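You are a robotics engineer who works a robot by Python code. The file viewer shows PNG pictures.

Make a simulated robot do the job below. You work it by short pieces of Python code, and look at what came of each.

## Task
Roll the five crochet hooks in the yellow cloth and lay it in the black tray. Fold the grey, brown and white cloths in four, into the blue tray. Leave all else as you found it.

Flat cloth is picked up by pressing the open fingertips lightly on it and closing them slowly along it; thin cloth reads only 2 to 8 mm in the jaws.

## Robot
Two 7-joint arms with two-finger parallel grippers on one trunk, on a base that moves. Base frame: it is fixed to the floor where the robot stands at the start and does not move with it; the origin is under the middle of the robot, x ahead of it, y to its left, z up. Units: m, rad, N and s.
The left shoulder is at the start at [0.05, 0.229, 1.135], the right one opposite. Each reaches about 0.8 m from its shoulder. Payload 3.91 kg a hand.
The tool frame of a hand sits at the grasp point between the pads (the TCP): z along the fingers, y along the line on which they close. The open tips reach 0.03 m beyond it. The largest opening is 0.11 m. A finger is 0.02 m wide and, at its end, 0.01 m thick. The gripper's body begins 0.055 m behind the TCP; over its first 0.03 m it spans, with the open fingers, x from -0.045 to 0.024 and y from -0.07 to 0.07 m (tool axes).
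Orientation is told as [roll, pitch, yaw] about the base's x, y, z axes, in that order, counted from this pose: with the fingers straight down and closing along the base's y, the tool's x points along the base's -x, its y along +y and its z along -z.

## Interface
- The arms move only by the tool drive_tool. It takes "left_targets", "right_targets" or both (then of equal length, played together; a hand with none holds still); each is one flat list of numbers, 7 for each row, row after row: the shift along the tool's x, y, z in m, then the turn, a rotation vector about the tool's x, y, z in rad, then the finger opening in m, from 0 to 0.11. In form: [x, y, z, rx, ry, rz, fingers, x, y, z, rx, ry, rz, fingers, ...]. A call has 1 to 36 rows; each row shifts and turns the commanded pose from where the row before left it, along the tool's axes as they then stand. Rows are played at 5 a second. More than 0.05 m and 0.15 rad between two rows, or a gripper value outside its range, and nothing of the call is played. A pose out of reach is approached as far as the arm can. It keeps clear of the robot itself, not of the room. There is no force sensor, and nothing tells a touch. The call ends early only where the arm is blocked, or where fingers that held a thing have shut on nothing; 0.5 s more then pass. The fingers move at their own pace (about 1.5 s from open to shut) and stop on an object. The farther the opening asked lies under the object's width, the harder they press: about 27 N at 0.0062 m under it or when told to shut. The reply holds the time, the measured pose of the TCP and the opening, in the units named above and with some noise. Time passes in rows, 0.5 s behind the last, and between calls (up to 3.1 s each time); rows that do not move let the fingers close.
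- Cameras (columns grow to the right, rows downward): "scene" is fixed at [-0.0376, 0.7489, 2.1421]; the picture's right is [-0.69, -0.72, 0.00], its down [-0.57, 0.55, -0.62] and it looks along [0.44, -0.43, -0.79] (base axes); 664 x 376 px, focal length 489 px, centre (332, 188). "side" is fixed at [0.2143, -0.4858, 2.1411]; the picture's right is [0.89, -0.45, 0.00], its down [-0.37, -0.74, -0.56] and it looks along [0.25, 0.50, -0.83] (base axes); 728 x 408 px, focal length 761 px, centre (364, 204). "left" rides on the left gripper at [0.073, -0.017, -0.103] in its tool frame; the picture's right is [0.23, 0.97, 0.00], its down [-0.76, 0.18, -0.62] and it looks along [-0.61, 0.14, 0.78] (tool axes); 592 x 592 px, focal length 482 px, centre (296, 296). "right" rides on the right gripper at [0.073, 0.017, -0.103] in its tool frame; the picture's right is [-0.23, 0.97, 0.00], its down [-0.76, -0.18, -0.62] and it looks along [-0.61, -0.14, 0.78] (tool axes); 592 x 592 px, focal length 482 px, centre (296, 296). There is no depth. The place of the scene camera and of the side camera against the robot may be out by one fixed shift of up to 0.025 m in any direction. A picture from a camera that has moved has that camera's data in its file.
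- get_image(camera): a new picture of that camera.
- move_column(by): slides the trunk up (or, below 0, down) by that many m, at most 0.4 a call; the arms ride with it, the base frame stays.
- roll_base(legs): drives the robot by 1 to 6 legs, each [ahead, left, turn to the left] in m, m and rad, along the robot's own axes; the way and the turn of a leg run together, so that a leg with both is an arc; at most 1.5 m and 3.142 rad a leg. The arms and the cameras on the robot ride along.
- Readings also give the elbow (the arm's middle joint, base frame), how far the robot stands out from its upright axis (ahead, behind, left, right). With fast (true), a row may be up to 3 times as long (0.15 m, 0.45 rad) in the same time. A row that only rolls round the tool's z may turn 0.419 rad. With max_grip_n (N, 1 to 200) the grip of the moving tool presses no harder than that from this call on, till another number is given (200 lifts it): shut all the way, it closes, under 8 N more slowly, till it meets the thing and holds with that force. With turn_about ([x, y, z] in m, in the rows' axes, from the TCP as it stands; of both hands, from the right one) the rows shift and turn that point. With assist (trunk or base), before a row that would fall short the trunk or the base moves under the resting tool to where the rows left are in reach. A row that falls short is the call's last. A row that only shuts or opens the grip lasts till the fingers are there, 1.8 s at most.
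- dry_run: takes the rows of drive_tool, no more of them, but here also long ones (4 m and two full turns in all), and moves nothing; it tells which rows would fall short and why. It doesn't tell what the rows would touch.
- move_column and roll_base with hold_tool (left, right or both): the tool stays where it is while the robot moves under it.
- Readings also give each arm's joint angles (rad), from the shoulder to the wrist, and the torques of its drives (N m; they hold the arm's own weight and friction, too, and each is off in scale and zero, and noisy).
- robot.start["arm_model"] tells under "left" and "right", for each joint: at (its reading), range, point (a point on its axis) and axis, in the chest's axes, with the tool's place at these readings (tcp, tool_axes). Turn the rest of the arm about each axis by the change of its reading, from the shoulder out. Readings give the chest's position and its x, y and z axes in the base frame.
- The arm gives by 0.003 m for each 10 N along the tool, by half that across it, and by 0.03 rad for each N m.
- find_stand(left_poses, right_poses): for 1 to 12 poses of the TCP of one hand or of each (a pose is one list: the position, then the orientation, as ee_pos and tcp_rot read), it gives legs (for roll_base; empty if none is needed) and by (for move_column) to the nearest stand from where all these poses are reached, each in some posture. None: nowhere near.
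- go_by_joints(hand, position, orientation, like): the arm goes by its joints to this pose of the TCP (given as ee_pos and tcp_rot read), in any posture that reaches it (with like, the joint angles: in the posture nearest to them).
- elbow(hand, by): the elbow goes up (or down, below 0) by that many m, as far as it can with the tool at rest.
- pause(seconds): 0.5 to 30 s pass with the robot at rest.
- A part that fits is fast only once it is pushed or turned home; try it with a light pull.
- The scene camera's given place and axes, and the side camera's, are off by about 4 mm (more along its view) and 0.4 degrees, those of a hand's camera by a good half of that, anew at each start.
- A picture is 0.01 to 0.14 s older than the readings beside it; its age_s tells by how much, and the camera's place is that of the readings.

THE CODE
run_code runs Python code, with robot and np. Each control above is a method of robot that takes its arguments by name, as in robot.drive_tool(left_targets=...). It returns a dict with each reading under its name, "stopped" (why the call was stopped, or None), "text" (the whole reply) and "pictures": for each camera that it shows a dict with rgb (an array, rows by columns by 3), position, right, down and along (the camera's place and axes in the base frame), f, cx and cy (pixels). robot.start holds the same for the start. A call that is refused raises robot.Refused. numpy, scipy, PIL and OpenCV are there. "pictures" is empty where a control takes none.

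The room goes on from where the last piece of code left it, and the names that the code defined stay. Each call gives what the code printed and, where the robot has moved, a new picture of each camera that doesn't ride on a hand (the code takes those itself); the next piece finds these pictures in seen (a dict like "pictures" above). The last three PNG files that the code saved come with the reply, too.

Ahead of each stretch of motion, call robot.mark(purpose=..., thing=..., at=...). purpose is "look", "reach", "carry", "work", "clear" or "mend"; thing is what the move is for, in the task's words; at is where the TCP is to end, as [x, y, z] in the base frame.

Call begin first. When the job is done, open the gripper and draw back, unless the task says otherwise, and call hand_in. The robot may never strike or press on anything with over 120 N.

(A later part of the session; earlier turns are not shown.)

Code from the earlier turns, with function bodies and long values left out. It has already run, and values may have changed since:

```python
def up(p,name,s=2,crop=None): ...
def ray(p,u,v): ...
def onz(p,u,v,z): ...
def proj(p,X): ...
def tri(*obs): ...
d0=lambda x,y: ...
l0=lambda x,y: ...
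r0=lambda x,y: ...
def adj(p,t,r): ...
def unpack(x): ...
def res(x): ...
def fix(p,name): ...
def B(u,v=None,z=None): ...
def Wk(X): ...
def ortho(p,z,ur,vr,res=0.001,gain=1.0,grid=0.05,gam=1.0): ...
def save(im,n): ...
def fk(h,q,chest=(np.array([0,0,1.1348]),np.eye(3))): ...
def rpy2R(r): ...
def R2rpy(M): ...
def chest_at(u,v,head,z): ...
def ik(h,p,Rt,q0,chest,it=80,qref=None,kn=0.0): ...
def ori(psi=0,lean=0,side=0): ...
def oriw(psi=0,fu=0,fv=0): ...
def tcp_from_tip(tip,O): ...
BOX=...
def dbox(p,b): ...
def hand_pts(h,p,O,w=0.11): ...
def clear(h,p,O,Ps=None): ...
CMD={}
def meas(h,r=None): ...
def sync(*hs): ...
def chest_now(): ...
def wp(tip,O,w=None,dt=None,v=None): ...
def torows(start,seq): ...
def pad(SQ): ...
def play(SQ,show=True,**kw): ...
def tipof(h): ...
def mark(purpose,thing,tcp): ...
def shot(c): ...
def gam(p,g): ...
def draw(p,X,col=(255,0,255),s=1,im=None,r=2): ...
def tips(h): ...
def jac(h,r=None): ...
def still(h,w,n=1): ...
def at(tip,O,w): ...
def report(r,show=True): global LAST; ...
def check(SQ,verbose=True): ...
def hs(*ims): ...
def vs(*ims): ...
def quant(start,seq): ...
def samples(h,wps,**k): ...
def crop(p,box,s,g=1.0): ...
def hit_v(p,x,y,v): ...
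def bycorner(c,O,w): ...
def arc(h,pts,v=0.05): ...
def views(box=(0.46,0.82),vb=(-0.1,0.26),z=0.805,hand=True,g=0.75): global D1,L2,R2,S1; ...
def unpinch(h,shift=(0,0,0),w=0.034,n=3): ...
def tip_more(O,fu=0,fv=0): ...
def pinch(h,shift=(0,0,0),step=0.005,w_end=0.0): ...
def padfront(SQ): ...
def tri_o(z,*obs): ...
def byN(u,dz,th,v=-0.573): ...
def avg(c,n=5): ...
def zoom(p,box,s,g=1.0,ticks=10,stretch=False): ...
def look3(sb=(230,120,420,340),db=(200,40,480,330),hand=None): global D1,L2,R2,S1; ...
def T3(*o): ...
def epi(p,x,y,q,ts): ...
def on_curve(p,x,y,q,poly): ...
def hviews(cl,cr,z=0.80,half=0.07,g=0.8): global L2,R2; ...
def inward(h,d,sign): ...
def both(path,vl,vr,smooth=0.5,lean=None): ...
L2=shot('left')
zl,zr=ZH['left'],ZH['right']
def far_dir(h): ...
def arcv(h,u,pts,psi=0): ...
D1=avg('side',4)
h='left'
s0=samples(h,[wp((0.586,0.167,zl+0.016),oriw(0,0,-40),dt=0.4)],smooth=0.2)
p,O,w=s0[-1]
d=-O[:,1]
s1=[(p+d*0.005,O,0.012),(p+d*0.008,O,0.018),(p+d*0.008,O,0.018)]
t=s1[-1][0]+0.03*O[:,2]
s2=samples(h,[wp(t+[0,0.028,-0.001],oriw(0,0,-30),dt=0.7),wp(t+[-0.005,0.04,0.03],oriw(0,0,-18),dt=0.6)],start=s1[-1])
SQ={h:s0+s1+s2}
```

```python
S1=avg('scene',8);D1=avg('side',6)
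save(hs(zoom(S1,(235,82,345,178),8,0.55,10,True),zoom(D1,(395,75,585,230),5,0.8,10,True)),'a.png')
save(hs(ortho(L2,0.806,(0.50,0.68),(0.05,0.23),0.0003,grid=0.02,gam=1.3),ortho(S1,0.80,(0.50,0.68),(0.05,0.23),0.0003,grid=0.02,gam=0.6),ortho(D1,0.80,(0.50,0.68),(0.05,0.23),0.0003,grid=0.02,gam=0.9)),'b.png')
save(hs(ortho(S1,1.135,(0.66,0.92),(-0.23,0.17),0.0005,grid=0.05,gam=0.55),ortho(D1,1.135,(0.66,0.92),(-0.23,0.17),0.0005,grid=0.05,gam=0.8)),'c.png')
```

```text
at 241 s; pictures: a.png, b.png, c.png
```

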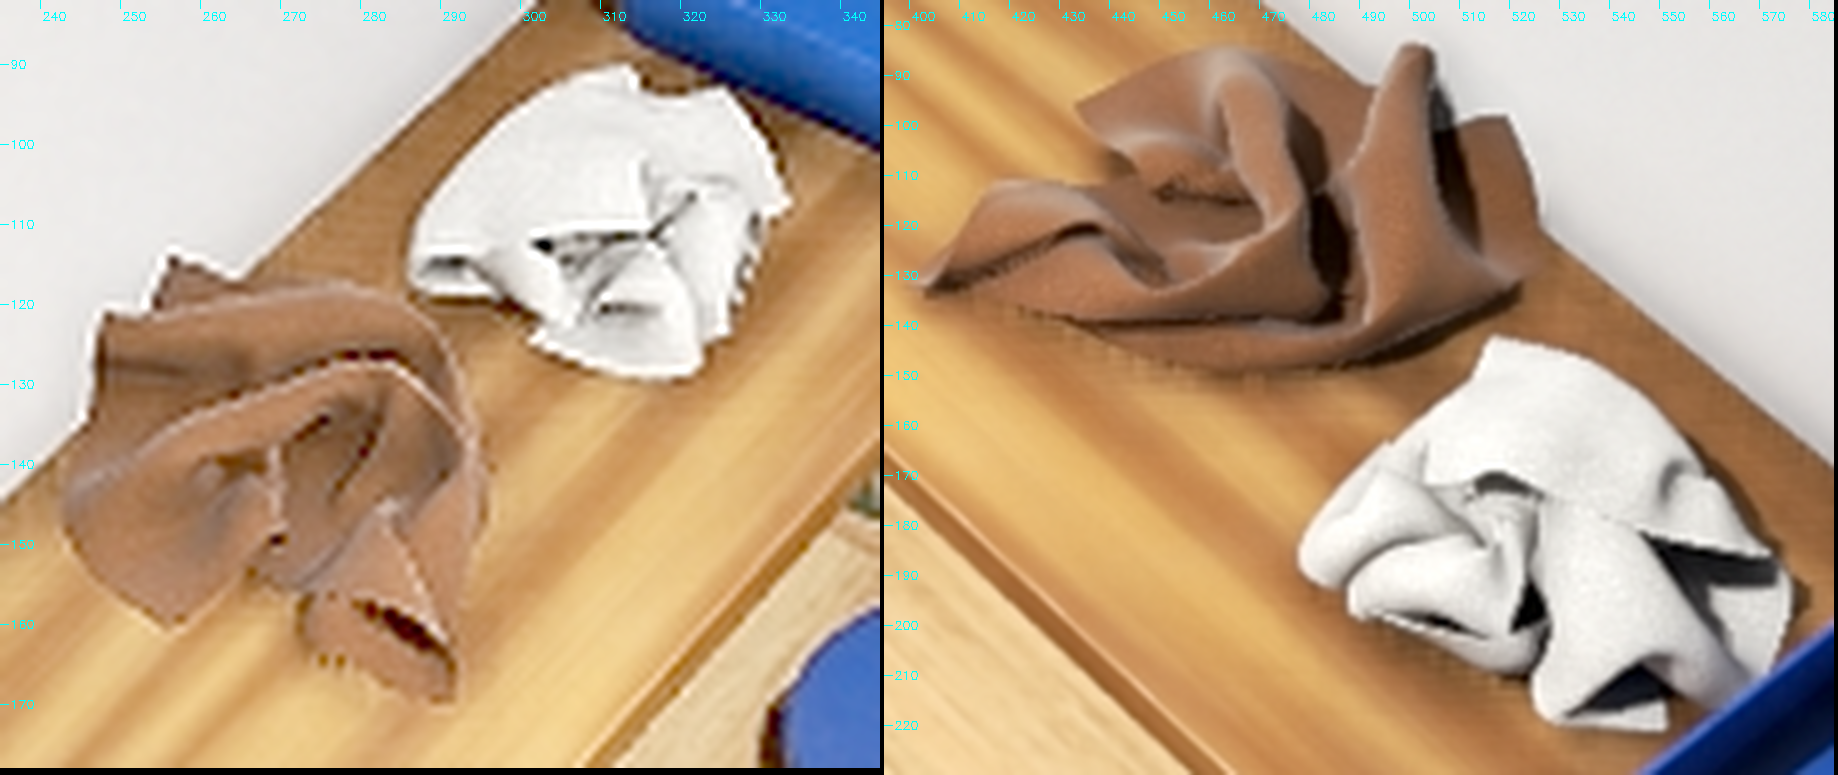

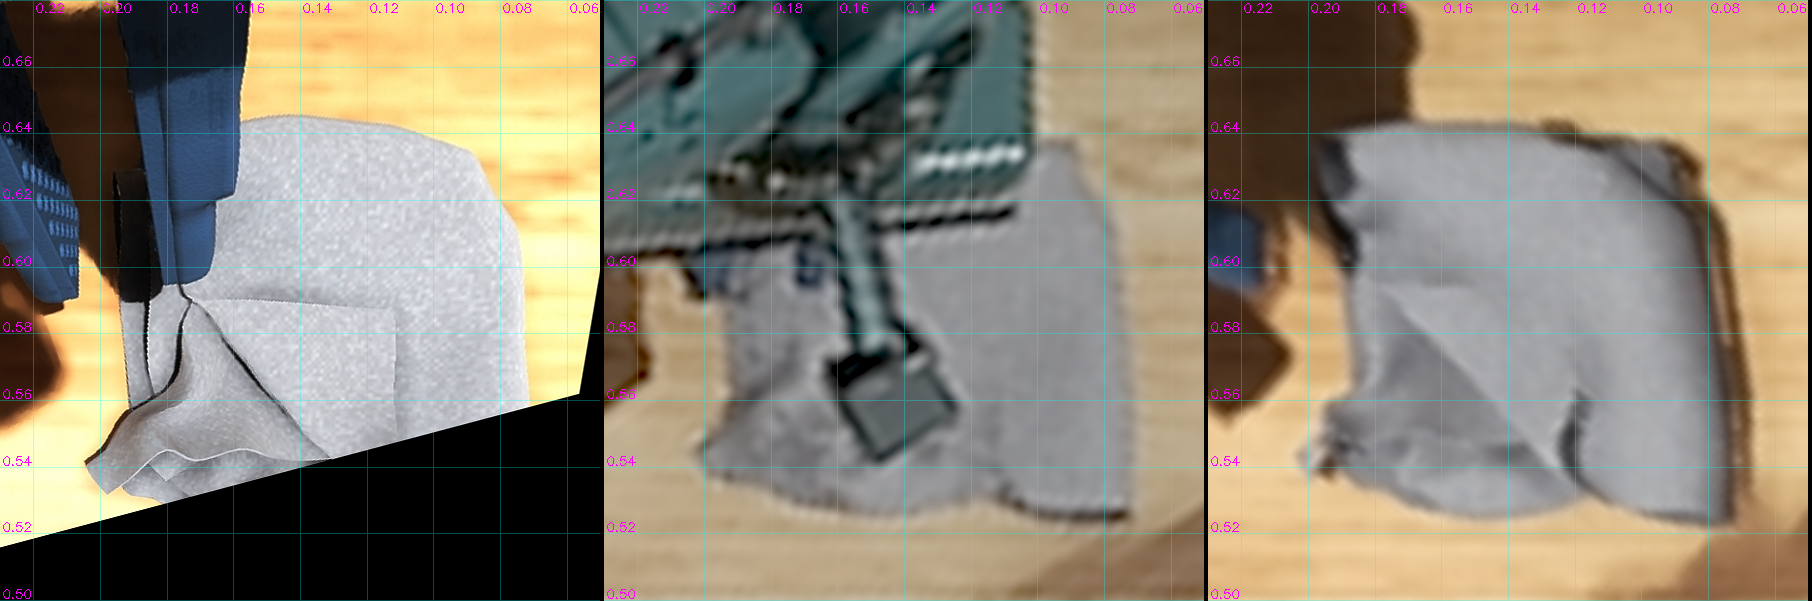

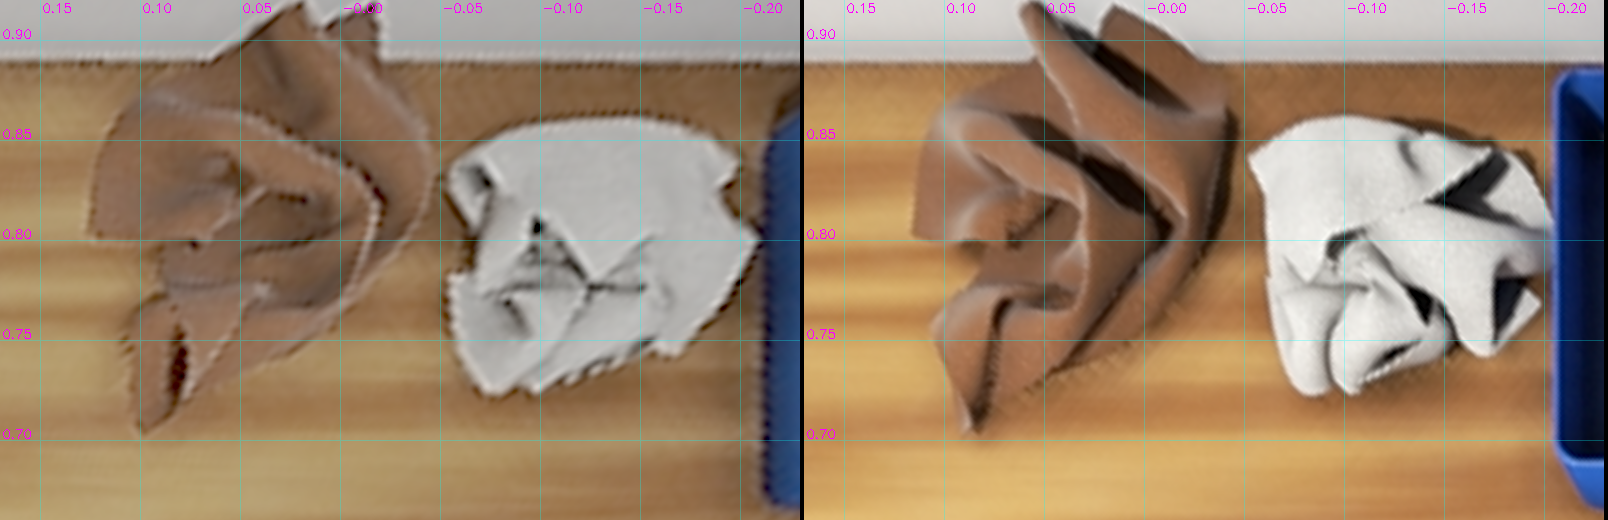

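```python
SQ={'left':samples('left',[wp((0.545,0.24,0.93),oriw(-20,8,-16),0.022,dt=0.8),wp((0.555,0.25,1.10),oriw(-52,18,-14),0.028,dt=1.1),wp((0.61,0.24,1.20),oriw(-78,22,-12),0.032,dt=0.9),wp((0.735,0.205,1.215),oriw(-90,20,-8),0.034,dt=1.0)]),
    'right':samples('right',[wp((0.565,-0.02,zr+0.075),oriw(0,2,6),0.037,dt=1.6),wp((0.581,0.085,zr+0.042),oriw(0,0,3),0.037,dt=1.1)],delay=0.9)}
if check(SQ):
    mark('reach','grey cloth (spine); left hand toward the brown cloth',SQ['right'][-1][0]);play(SQ)
    L2=shot('left');R2=shot('right')
    save(hs(gam(L2,0.8)['rgb'],gam(R2,0.9)['rgb']),'b.png')
    save(hs(ortho(L2,1.135,(0.66,0.92),(-0.08,0.18),0.0004,grid=0.02,gam=0.8),ortho(R2,0.803,(0.50,0.66),(0.03,0.19),0.00025,grid=0.01,gam=0.9)),'c.png')
```

```text
left 21 rows; step [0.031 0.111] ikerr 0.0001 clear ('shelf', 0.039, 0) q [ 2.01  0.4  -1.33  1.09  1.62 -1.76 -0.83]
right 21 rows; step [0.026 0.014] ikerr 0.0001 clear ('shelf', 0.037, 18) q [ 1.28  0.25 -1.45  1.62  1.3  -1.58  1.35]
hands apart (0.19, 18) | every row is in reach
t 246.1 stopped: None | chest [0.154 0.071 1.135]
  left tip [0.7356 0.204  1.2155] err [ 0.6 -0.9  0.5] rot 0.001 w 0.0338 elbow [0.47 0.4  1.26] q [ 2.    0.4  -1.31  1.09  1.61 -1.77 -0.83] tq [14.65, -0.75, 4.52, -0.77] ('wood', 0.116)
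  right tip [0.5803 0.0846 0.8412] err [-0.7 -0.5  0. ] rot 0.002 w 0.0371 elbow [ 0.5  -0.22  1.05] q [ 1.29  0.25 -1.47  1.63  1.31 -1.56  1.36] tq [13.49, -0.9, 6.84, 0.78] ('shelf', 0.037)
at 246 s; pictures: scene, side, b.png, c.png
```

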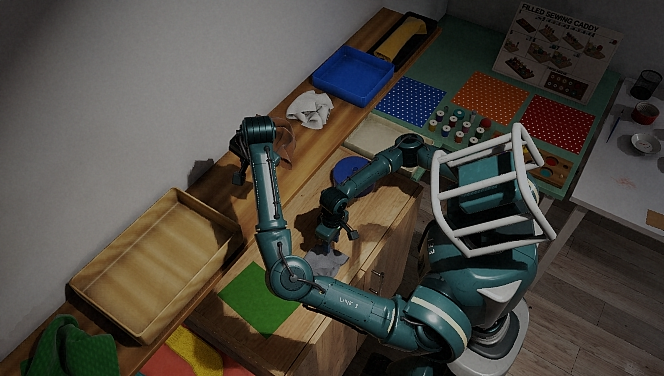

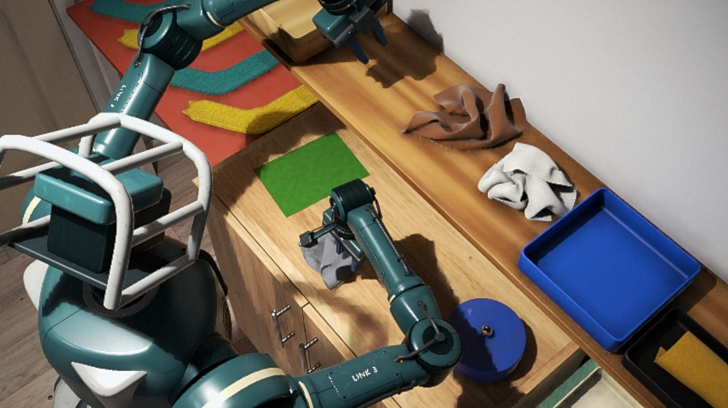

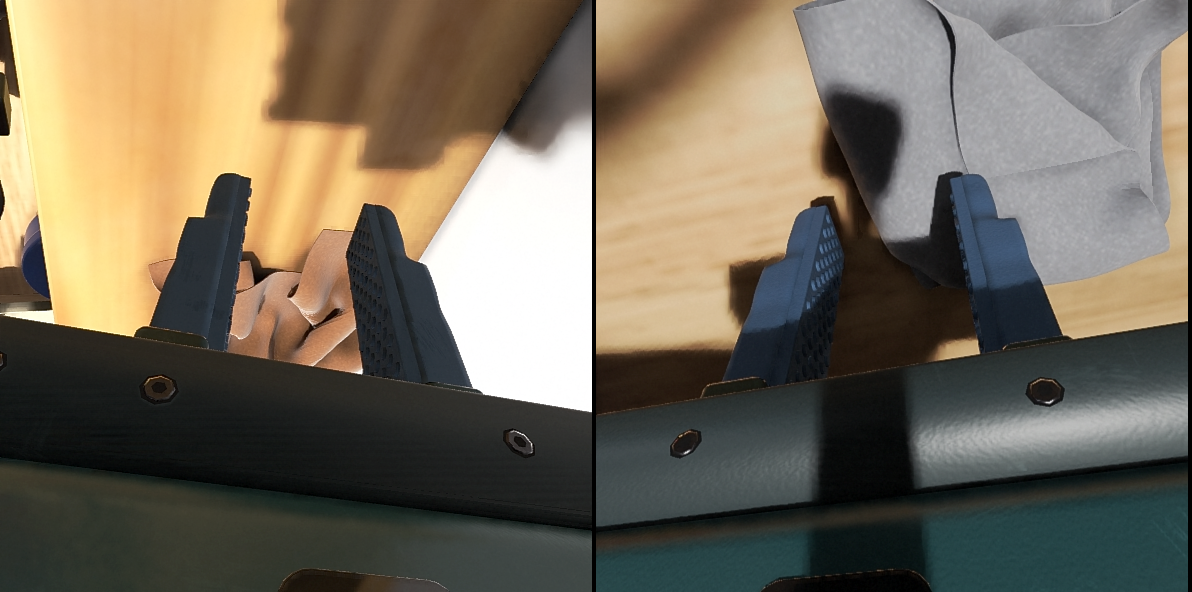

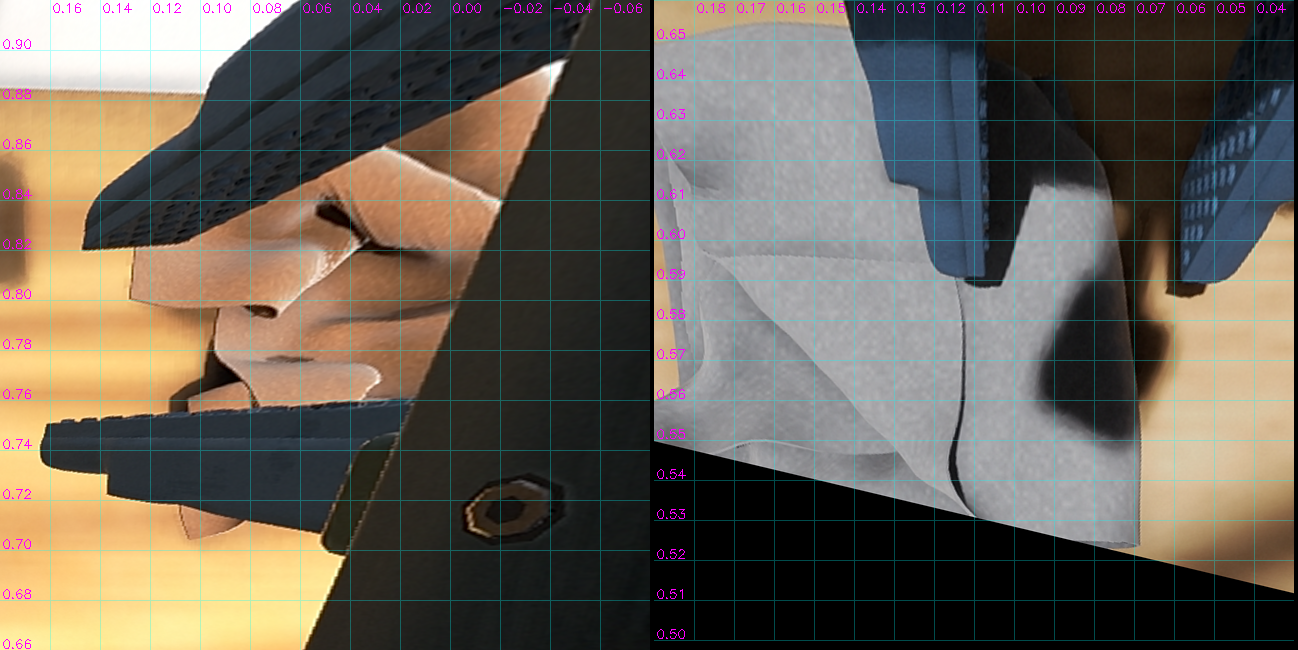

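```python
O=oriw(0,0,3)
SQ={'right':samples('right',[wp((0.579,0.081,zr+0.010),O,dt=0.6),wp((0.579,0.081,zr+0.0012),O,dt=0.5)])}
if check(SQ):
    mark('reach','grey cloth (spine)',SQ['right'][-1][0]);play(SQ)
    R2=shot('right');save(hs(gam(R2,0.7)['rgb'],ortho(R2,0.802,(0.50,0.66),(0.03,0.19),0.00027,grid=0.01,gam=0.8)),'b.png')
```

```text
right 8 rows; step [0.01 0.  ] ikerr 0.0001 clear ('shelf', 0.038, 0) q [ 1.23  0.26 -1.52  1.6   1.25 -1.5   1.34]
hands apart (0.196, 0) | every row is in reach
t 248.0 stopped: None | chest [0.154 0.071 1.135]
  left tip [0.7354 0.2044 1.2153] err [ 0.4 -0.6  0.3] rot 0.003 w 0.0338 elbow [0.47 0.4  1.26] q [ 2.    0.4  -1.31  1.09  1.61 -1.77 -0.83] tq [14.19, -0.47, 4.59, -0.59] ('wood', 0.116)
  right tip [0.5789 0.0808 0.8006] err [-0.1 -0.3  0.2] rot 0.004 w 0.0371 elbow [ 0.49 -0.22  1.03] q [ 1.22  0.26 -1.51  1.61  1.25 -1.5   1.34] tq [12.2, -1.64, 6.07, 0.31] ('shelf', 0.065)
at 248 s; pictures: scene, side, b.png
```

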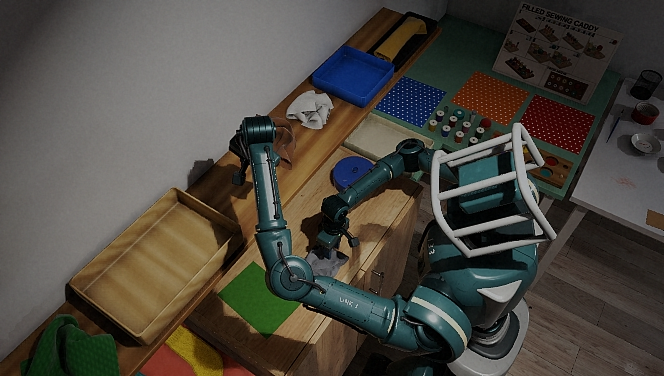

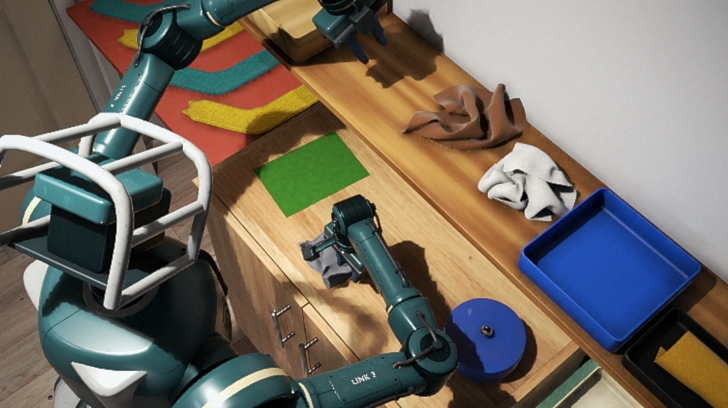

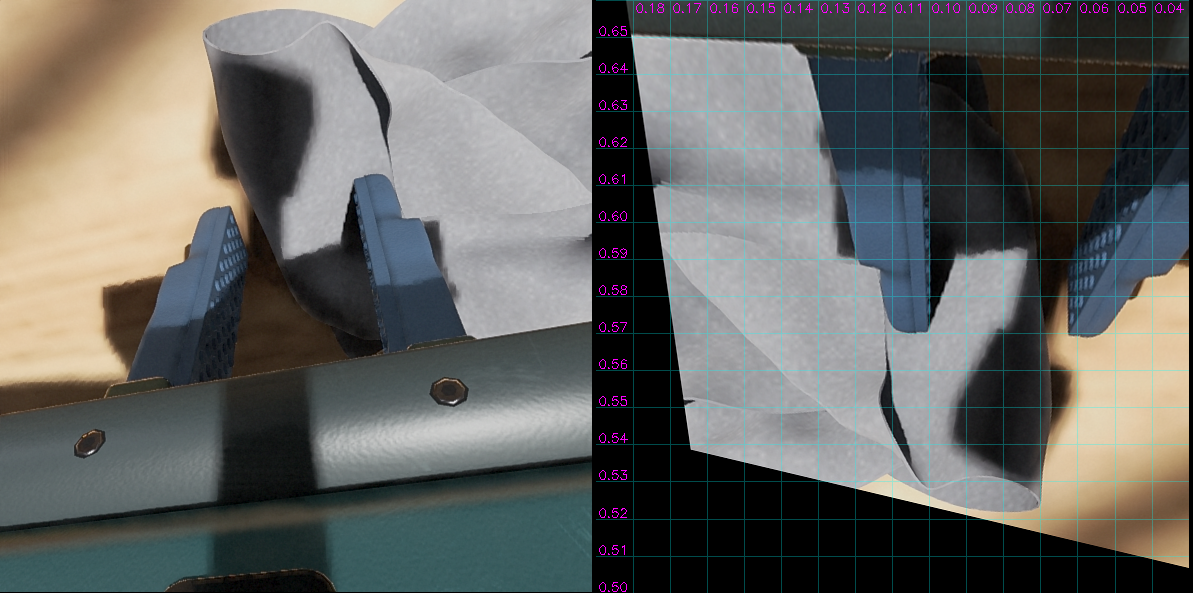

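```python
mark('reach','grey cloth (spine)',CMD['right'][0]+[0,0.015,0])
play({'right':pinch('right',(0,0.015,-0.0006))})
R2=shot('right');save(hs(gam(R2,0.7)['rgb'],ortho(R2,0.802,(0.50,0.66),(0.03,0.19),0.00027,grid=0.01,gam=0.8)),'b.png')
```

```text
t 250.4 stopped: None | chest [0.154 0.071 1.135]
  left tip [0.7349 0.2044 1.2156] err [-0.1 -0.6  0.6] rot 0.003 w 0.0338 elbow [0.47 0.4  1.26] q [ 2.    0.4  -1.31  1.09  1.61 -1.77 -0.83] tq [13.91, -0.02, 4.79, -0.52] ('wood', 0.116)
  right tip [0.5793 0.0955 0.8032] err [ 0.2 -0.7  3.3] rot 0.009 w 0.0061 elbow [ 0.49 -0.21  1.03] q [ 1.23  0.22 -1.5   1.57  1.24 -1.5   1.34] tq [10.43, -1.1, 4.28, 0.22] ('shelf', 0.063)
at 251 s; pictures: scene, side, b.png
```

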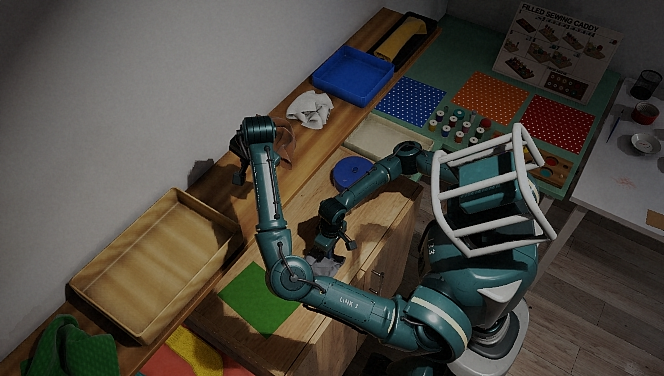

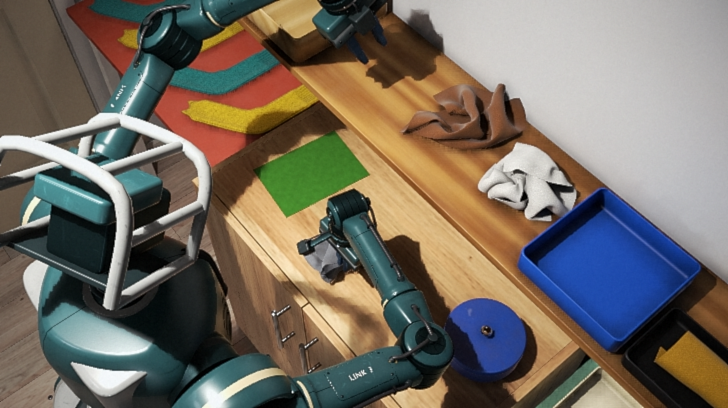

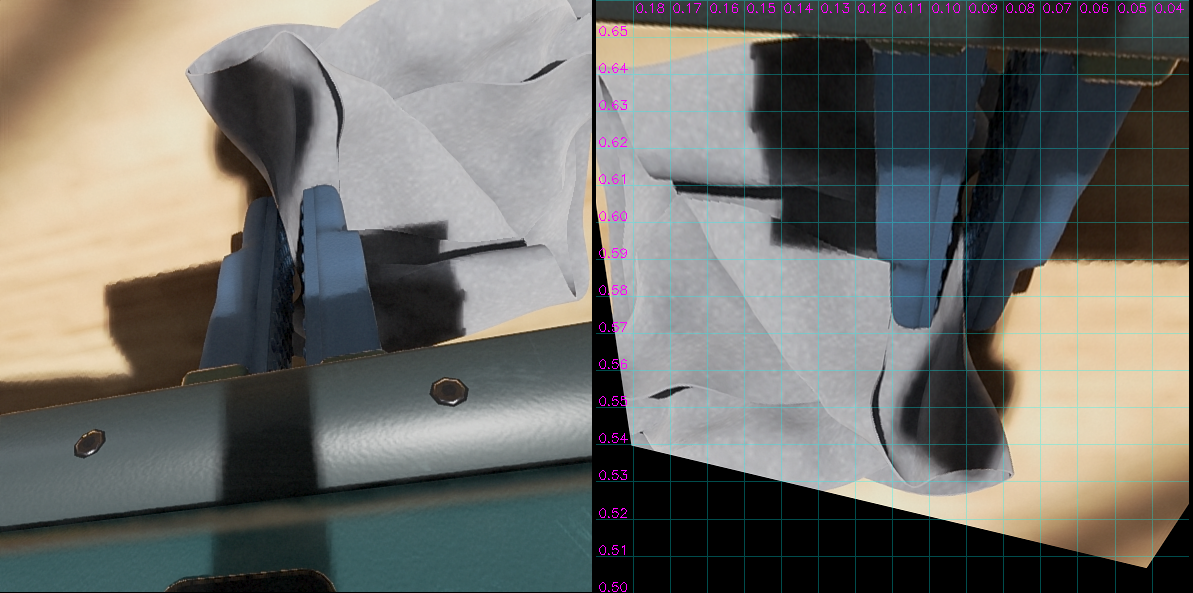

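```python
print(BOX)
SQ={'right':samples('right',[wp((0.570,0.108,0.855),oriw(0,3,3),dt=0.7),wp((0.545,0.08,0.94),oriw(-4,8,3),dt=0.7),wp((0.54,-0.09,1.12),oriw(-30,14,0),dt=1.4),wp((0.585,-0.24,1.295),oriw(-62,20,0),dt=1.4),wp((0.775,-0.31,1.29),oriw(-90,26,0),dt=1.4)],smooth=0.6)}
ok=check(SQ)
```

```text
{'shelf': ((0.655, -0.75, 1.106), (0.9, 1.2, 1.126)), 'wall': ((0.891, -2, 0), (1.2, 2, 3)), 'cab': ((0.46, -0.32, 0), (0.88, 0.485, 0.7925)), 'tin': ((0.6, -0.276, 0.7925), (0.752, -0.124, 0.84)), 'knob': ((0.665, -0.211, 0.7925), (0.687, -0.19, 0.868)), 'blue': ((0.665, -0.407, 1.125), (0.86, -0.213, 1.172)), 'wood': ((0.665, 0.335, 1.125), (0.89, 0.7, 1.19)), 'black': ((0.666, -0.72, 1.125), (0.79, -0.42, 1.152))}
right 31 rows; step [0.035 0.081] ikerr 0.0007 clear ('shelf', 0.052, 3) q [ 2.22  0.35 -1.65  0.21  1.62 -1.75  1.42]
hands apart (0.151, 8) | every row is in reach
at 251 s; pictures: scene, side
```

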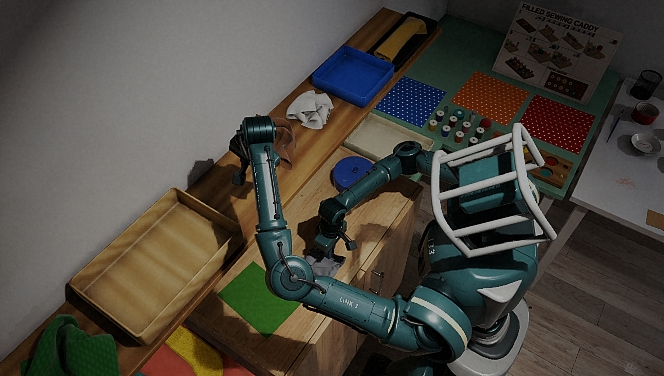

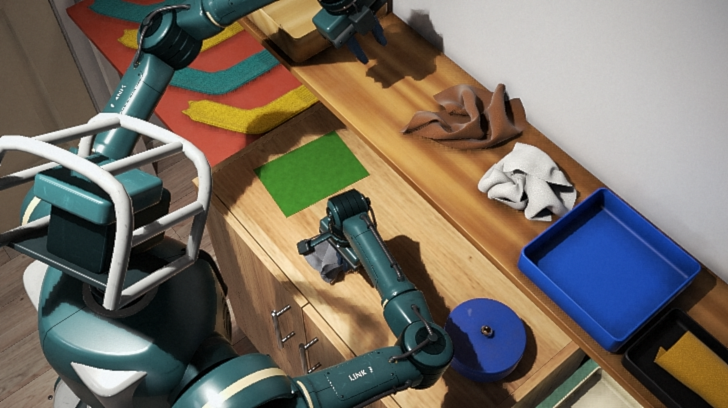

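```python
SQ={'right':samples('right',[wp((0.570,0.108,0.855),oriw(0,3,3),dt=0.7),wp((0.545,0.08,0.94),oriw(-4,8,3),dt=0.7),wp((0.545,-0.09,1.12),oriw(-30,14,0),dt=1.4),wp((0.59,-0.24,1.295),oriw(-62,24,0),dt=1.4),wp((0.73,-0.30,1.29),oriw(-86,32,0),dt=1.1),wp((0.785,-0.31,1.265),oriw(-90,33,0),dt=0.6)],smooth=0.6)}
if check(SQ):
    mark('carry','grey cloth to the blue tray',SQ['right'][-1][0]);play(SQ)
    S1=avg('scene',3);D1=avg('side',2);R2=shot('right')
    save(hs(zoom(S1,(290,20,410,130),6,0.6,20),zoom(D1,(510,130,728,360),3,0.8,20)),'a.png')
    save(gam(R2,0.8)['rgb'],'b.png')
```

```text
right 33 rows; step [0.035 0.082] ikerr 0.0004 clear ('shelf', 0.052, 3) q [ 2.14  0.65 -1.5   0.78  1.52 -1.62  1.7 ]
hands apart (0.151, 8) | every row is in reach
t 257.5 stopped: None | chest [0.154 0.071 1.134]
  left tip [0.7353 0.2046 1.2154] err [ 0.2 -0.4  0.4] rot 0.003 w 0.0338 elbow [0.47 0.4  1.26] q [ 2.    0.4  -1.32  1.09  1.61 -1.76 -0.83] tq [14.19, -0.58, 4.87, -0.6] ('wood', 0.116)
  right tip [ 0.784  -0.3102  1.2654] err [-1.1 -0.2  0.3] rot 0.002 w 0.0032 elbow [ 0.41 -0.33  1.29] q [ 2.2   0.66 -1.66  0.79  1.64 -1.57  1.71] tq [13.1, -3.95, 4.64, -1.65] ('wall', 0.095)
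at 258 s; pictures: scene, side, a.png, b.png
```

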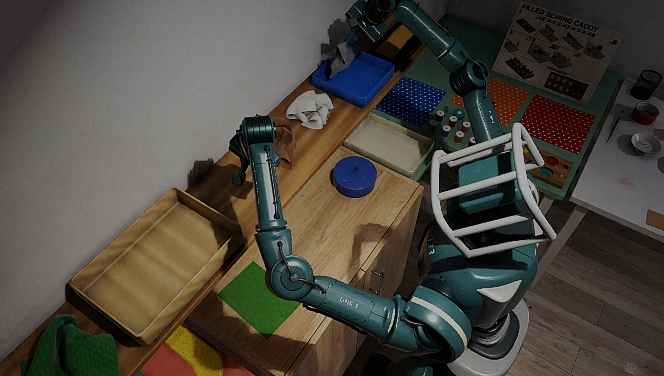

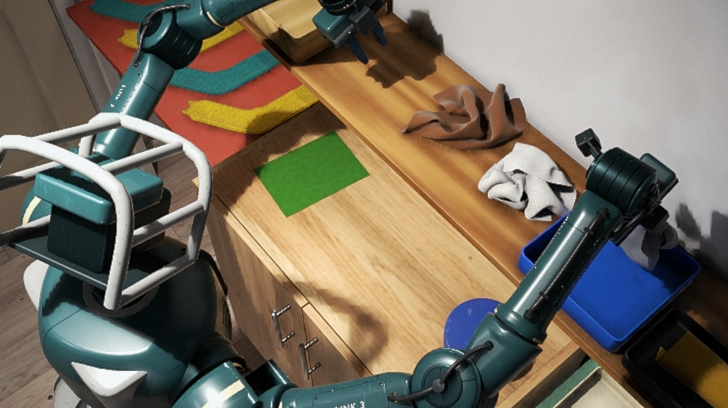

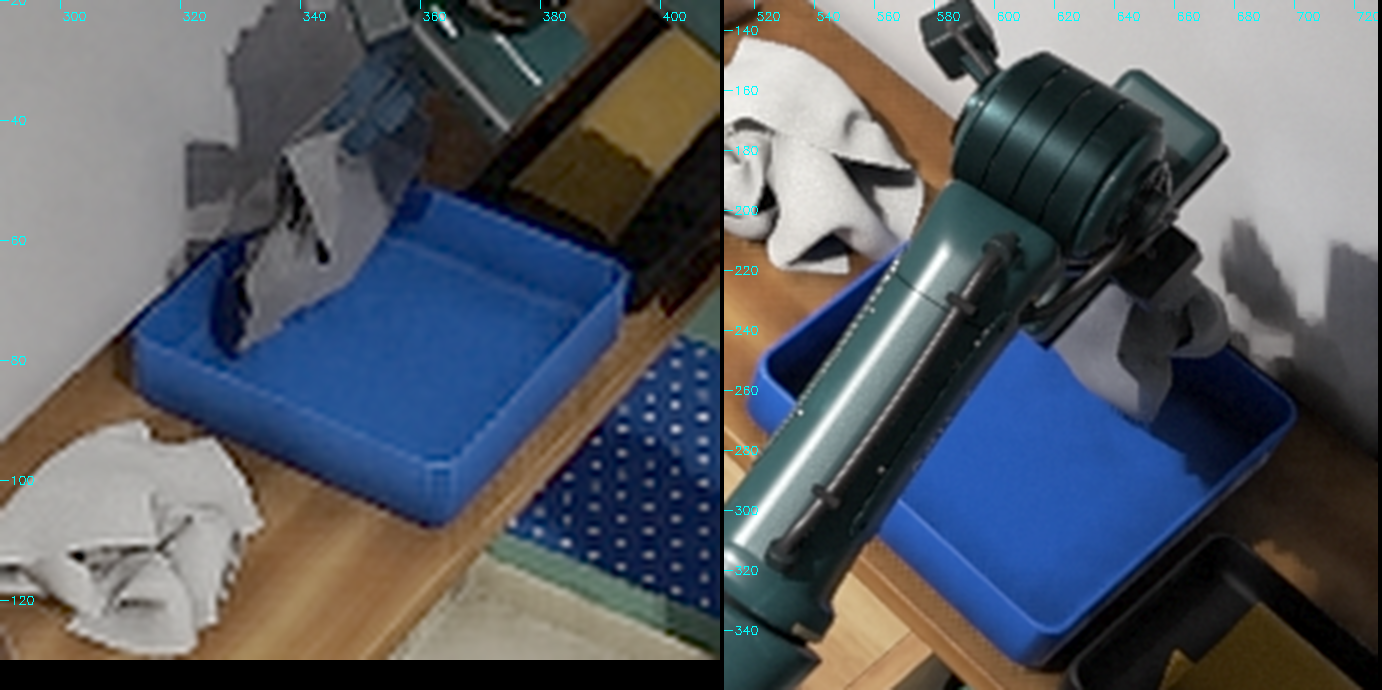

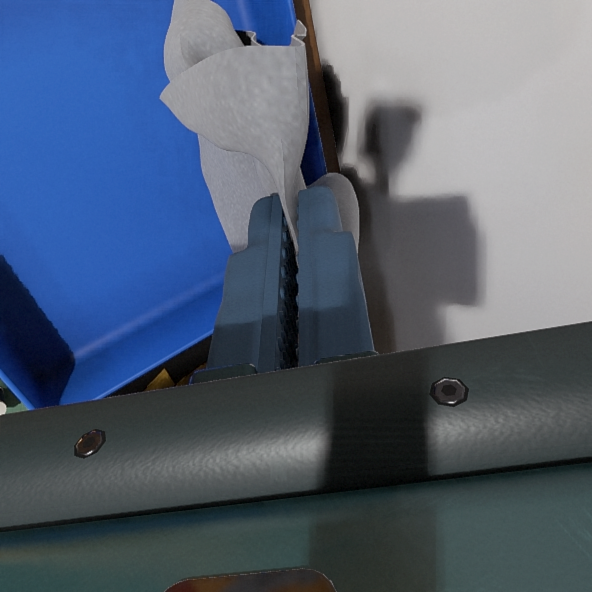

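```python
S1=avg('scene',8);D1=avg('side',4)
save(hs(zoom(S1,(310,30,370,90),11,0.6,10,True),zoom(D1,(610,205,700,290),8,0.6,10,True),zoom(R2,(140,0,380,270),2.5,0.8,20)),'a.png')
for z in(1.14,1.15,1.16,1.17,1.18):
    print(z,Wk(onz(S1,329.5,78.5,z)).round(3),Wk(onz(D1,652,271,z)).round(3),Wk(onz(R2,180,0,z)).round(3),Wk(onz(R2,300,22,z)).round(3))
```

```text
1.14 [ 0.825 -0.267  1.14 ] [ 0.816 -0.358  1.14 ] [ 0.817 -0.256  1.14 ] [ 0.877 -0.282  1.14 ]
1.15 [ 0.818 -0.257  1.15 ] [ 0.809 -0.359  1.15 ] [ 0.813 -0.255  1.15 ] [ 0.871 -0.28   1.15 ]
1.16 [ 0.811 -0.247  1.16 ] [ 0.802 -0.361  1.16 ] [ 0.81  -0.254  1.16 ] [ 0.865 -0.278  1.16 ]
1.17 [ 0.804 -0.237  1.17 ] [ 0.795 -0.363  1.17 ] [ 0.806 -0.253  1.17 ] [ 0.859 -0.276  1.17 ]
1.18 [ 0.798 -0.227  1.18 ] [ 0.788 -0.364  1.18 ] [ 0.802 -0.253  1.18 ] [ 0.853 -0.274  1.18 ]
at 258 s; pictures: a.png
```

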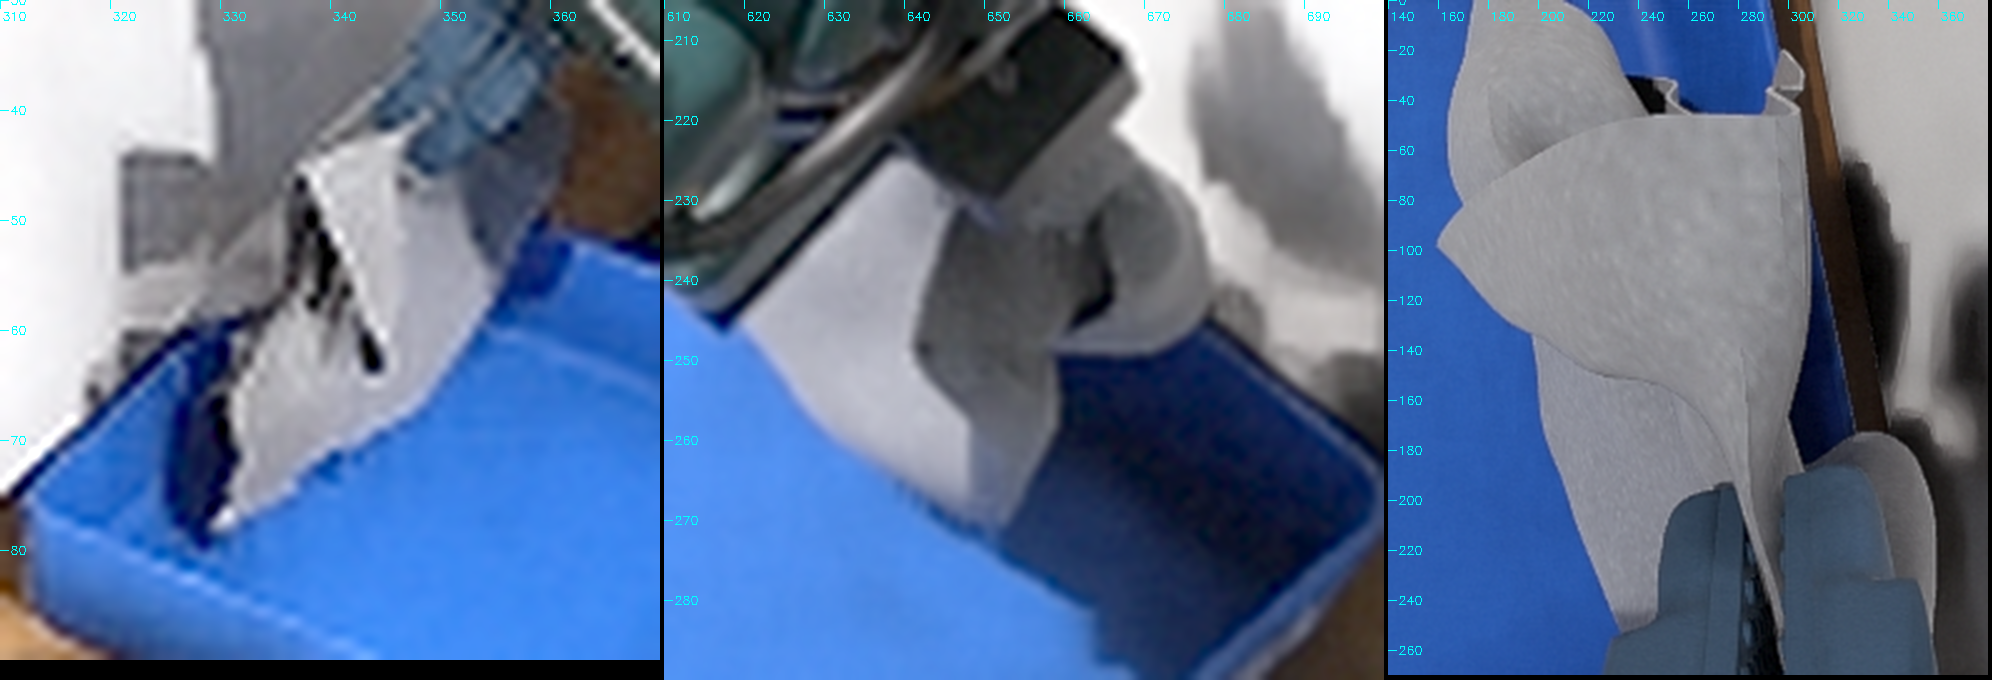

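```python
SQ={'right':samples('right',[wp((0.795,-0.31,1.245),oriw(-90,36,0),dt=0.5),wp((0.768,-0.31,1.228),oriw(-90,38,0),dt=0.45),wp((0.738,-0.31,1.202),oriw(-90,38,0),dt=0.5),wp((0.722,-0.31,1.172),oriw(-90,33,0),dt=0.5),wp((0.721,-0.31,1.153),oriw(-90,30,0),dt=0.4)],smooth=0.4)}
if check(SQ):
    mark('carry','grey cloth into the blue tray',SQ['right'][-1][0]);play(SQ)
    S1=avg('scene',3);D1=avg('side',2);R2=shot('right')
    save(hs(zoom(S1,(300,30,400,120),7,0.6,20),zoom(D1,(510,170,728,360),3.3,0.8,20)),'a.png')
    save(gam(R2,0.8)['rgb'],'b.png')
```

```text
right 14 rows; step [0.015 0.032] ikerr 0.0002 clear ('blue', 0.041, 13) q [ 2.14  1.03 -1.71  1.46  1.61 -1.48  1.99]
hands apart (0.376, 10) | every row is in reach
t 260.9 stopped: None | chest [0.154 0.071 1.135]
  left tip [0.7355 0.2047 1.2153] err [ 0.4 -0.3  0.3] rot 0.003 w 0.0338 elbow [0.47 0.4  1.26] q [ 2.    0.4  -1.32  1.09  1.61 -1.76 -0.83] tq [14.38, -0.61, 4.64, -0.66] ('wood', 0.116)
  right tip [ 0.7204 -0.3101  1.1536] err [-0.6 -0.1  0.6] rot 0.004 w 0.0032 elbow [ 0.35 -0.41  1.23] q [ 2.13  1.03 -1.7   1.46  1.6  -1.48  1.99] tq [10.98, -3.68, 6.6, -1.83] ('blue', 0.042)
at 261 s; pictures: scene, side, a.png, b.png
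```

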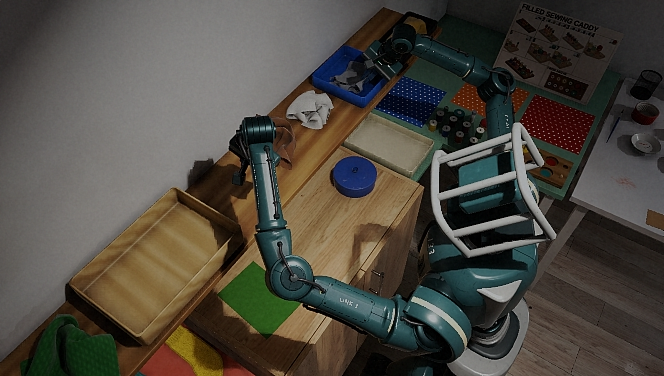

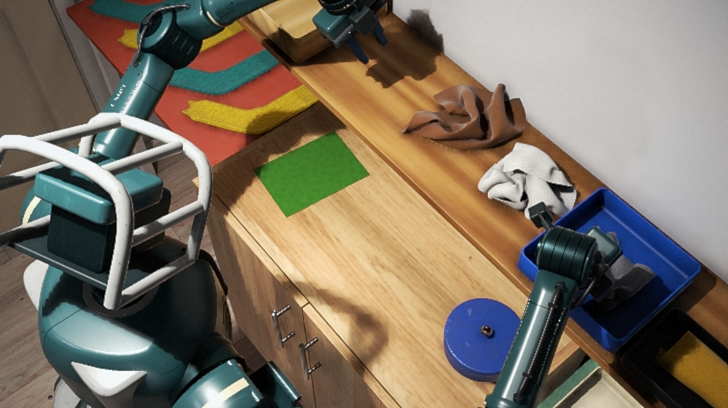

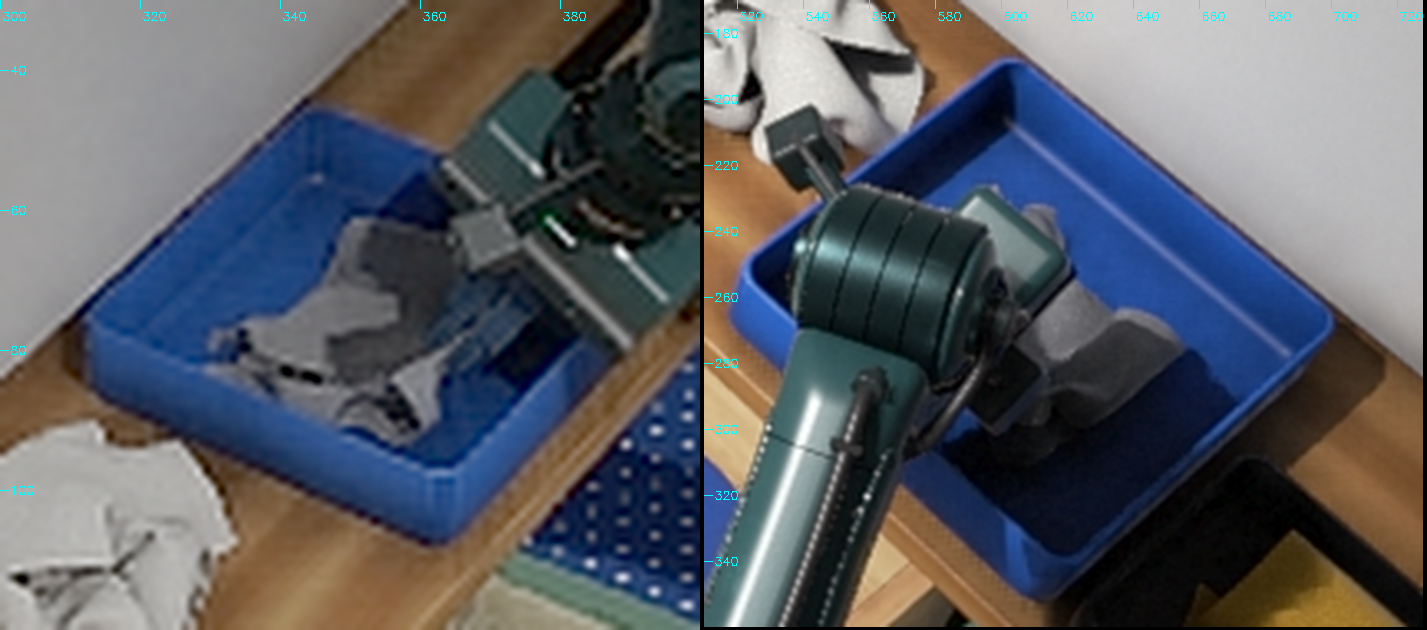

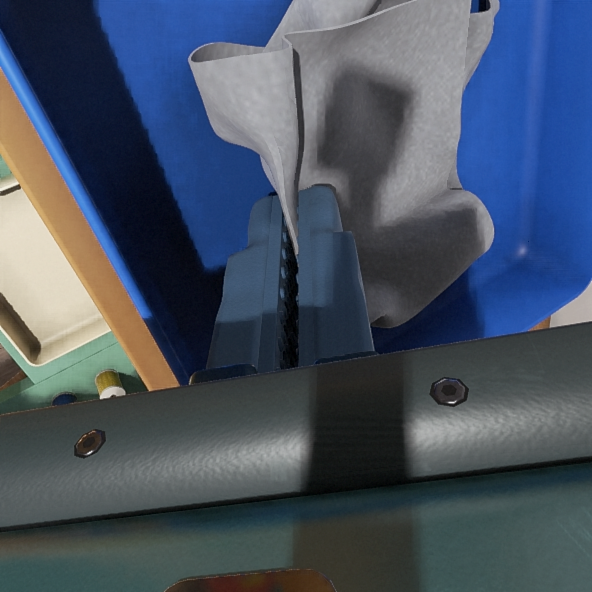

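```python
S1=avg('scene',8);D1=avg('side',4)
bx=(0.65,0.88);vb=(-0.42,-0.20)
save(hs(ortho(S1,1.138,bx,vb,0.0004,grid=0.02,gam=0.5),ortho(D1,1.138,bx,vb,0.0004,grid=0.02,gam=0.6),ortho(R2,1.143,bx,vb,0.0004,grid=0.02,gam=0.7)),'a.png')
save(zoom(R2,(160,0,520,340),2.5,0.7,20),'b.png')
```

```text
at 261 s; pictures: a.png, b.png
```

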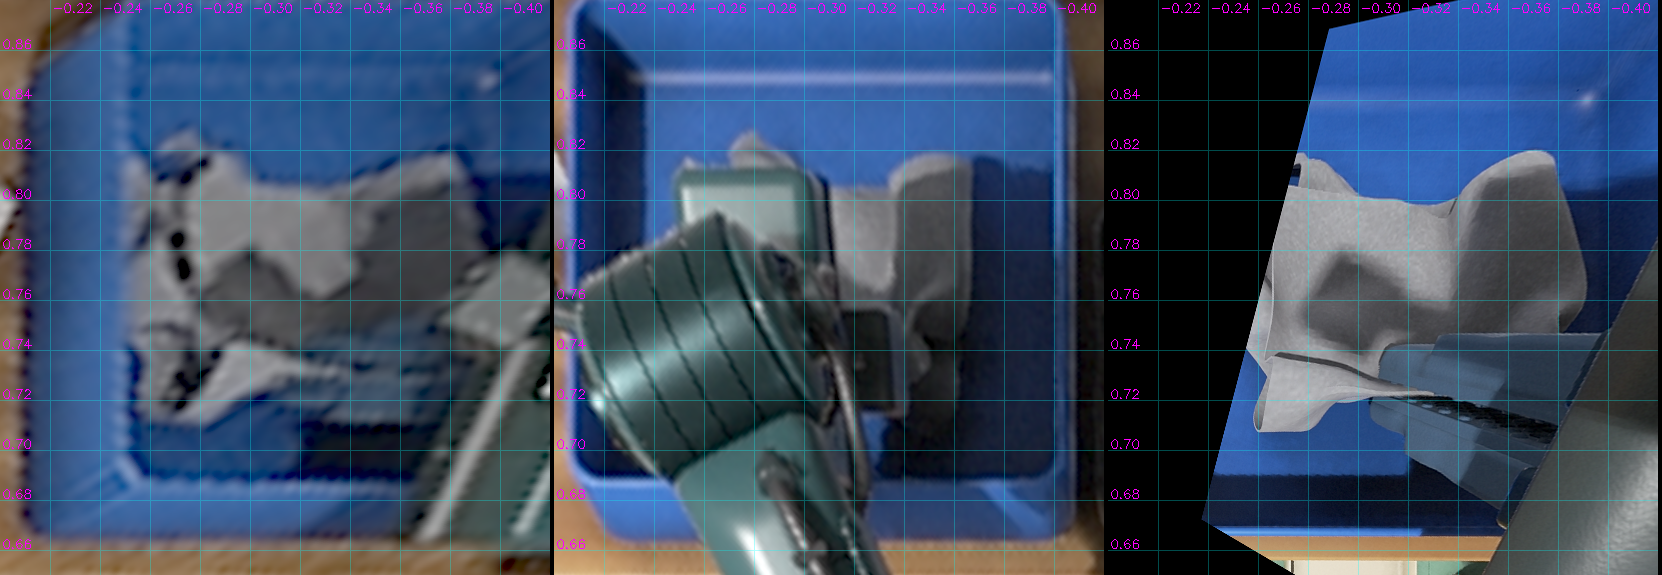

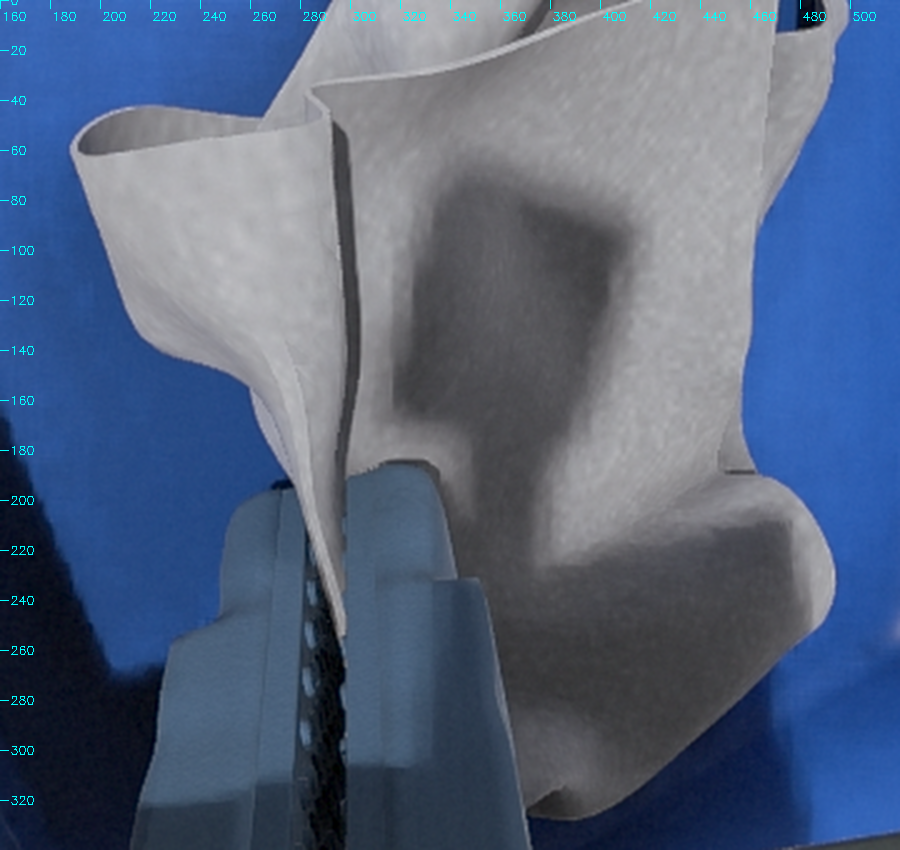

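```python
h='right'
s0=samples(h,[wp((0.712,-0.31,1.146),oriw(-90,18,0),dt=0.6)],smooth=0.2)
p,O,w=s0[-1];d=O[:,1]*np.sign(O[0,1])
s1=[(p+d*0.003,O,0.012),(p+d*0.006,O,0.02),(p+d*0.006,O,0.02)]
t=s1[-1][0]+0.03*O[:,2]
s2=samples(h,[wp(t+[-0.008,0,0.035],oriw(-90,16,0),dt=0.6),wp((0.70,-0.29,1.235),oriw(-80,18,0),0.026,dt=0.6)],start=s1[-1])
SQ={h:s0+s1+s2}
if check(SQ):
    mark('clear','grey cloth',SQ[h][-1][0]);play(SQ)
    S1=avg('scene',6);D1=avg('side',3);R2=shot('right')
    save(hs(ortho(S1,1.138,bx,vb,0.0004,grid=0.02,gam=0.5),ortho(D1,1.138,bx,vb,0.0004,grid=0.02,gam=0.6),ortho(R2,1.143,bx,vb,0.0004,grid=0.02,gam=0.7)),'a.png')
    save(gam(R2,0.7)['rgb'],'b.png')
```

```text
right 15 rows; step [0.019 0.07 ] ikerr 0.0002 clear ('blue', 0.042, 0) q [ 2.25  0.77 -1.68  1.08  1.73 -1.83  1.71]
hands apart (0.362, 14) | every row is in reach
t 264.3 stopped: None | chest [0.154 0.071 1.134]
  left tip [0.7352 0.2047 1.2154] err [ 0.1 -0.3  0.4] rot 0.003 w 0.0338 elbow [0.47 0.4  1.26] q [ 2.    0.4  -1.32  1.09  1.61 -1.76 -0.83] tq [14.38, -0.57, 4.73, -0.63] ('wood', 0.116)
  right tip [ 0.6991 -0.2901  1.2355] err [-1.  -0.1  0.5] rot 0.004 w 0.0237 elbow [ 0.39 -0.36  1.28] q [ 2.25  0.78 -1.68  1.08  1.73 -1.83  1.71] tq [12.56, -3.83, 5.39, -1.68] ('blue', 0.135)
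at 264 s; pictures: scene, side, a.png, b.png
```

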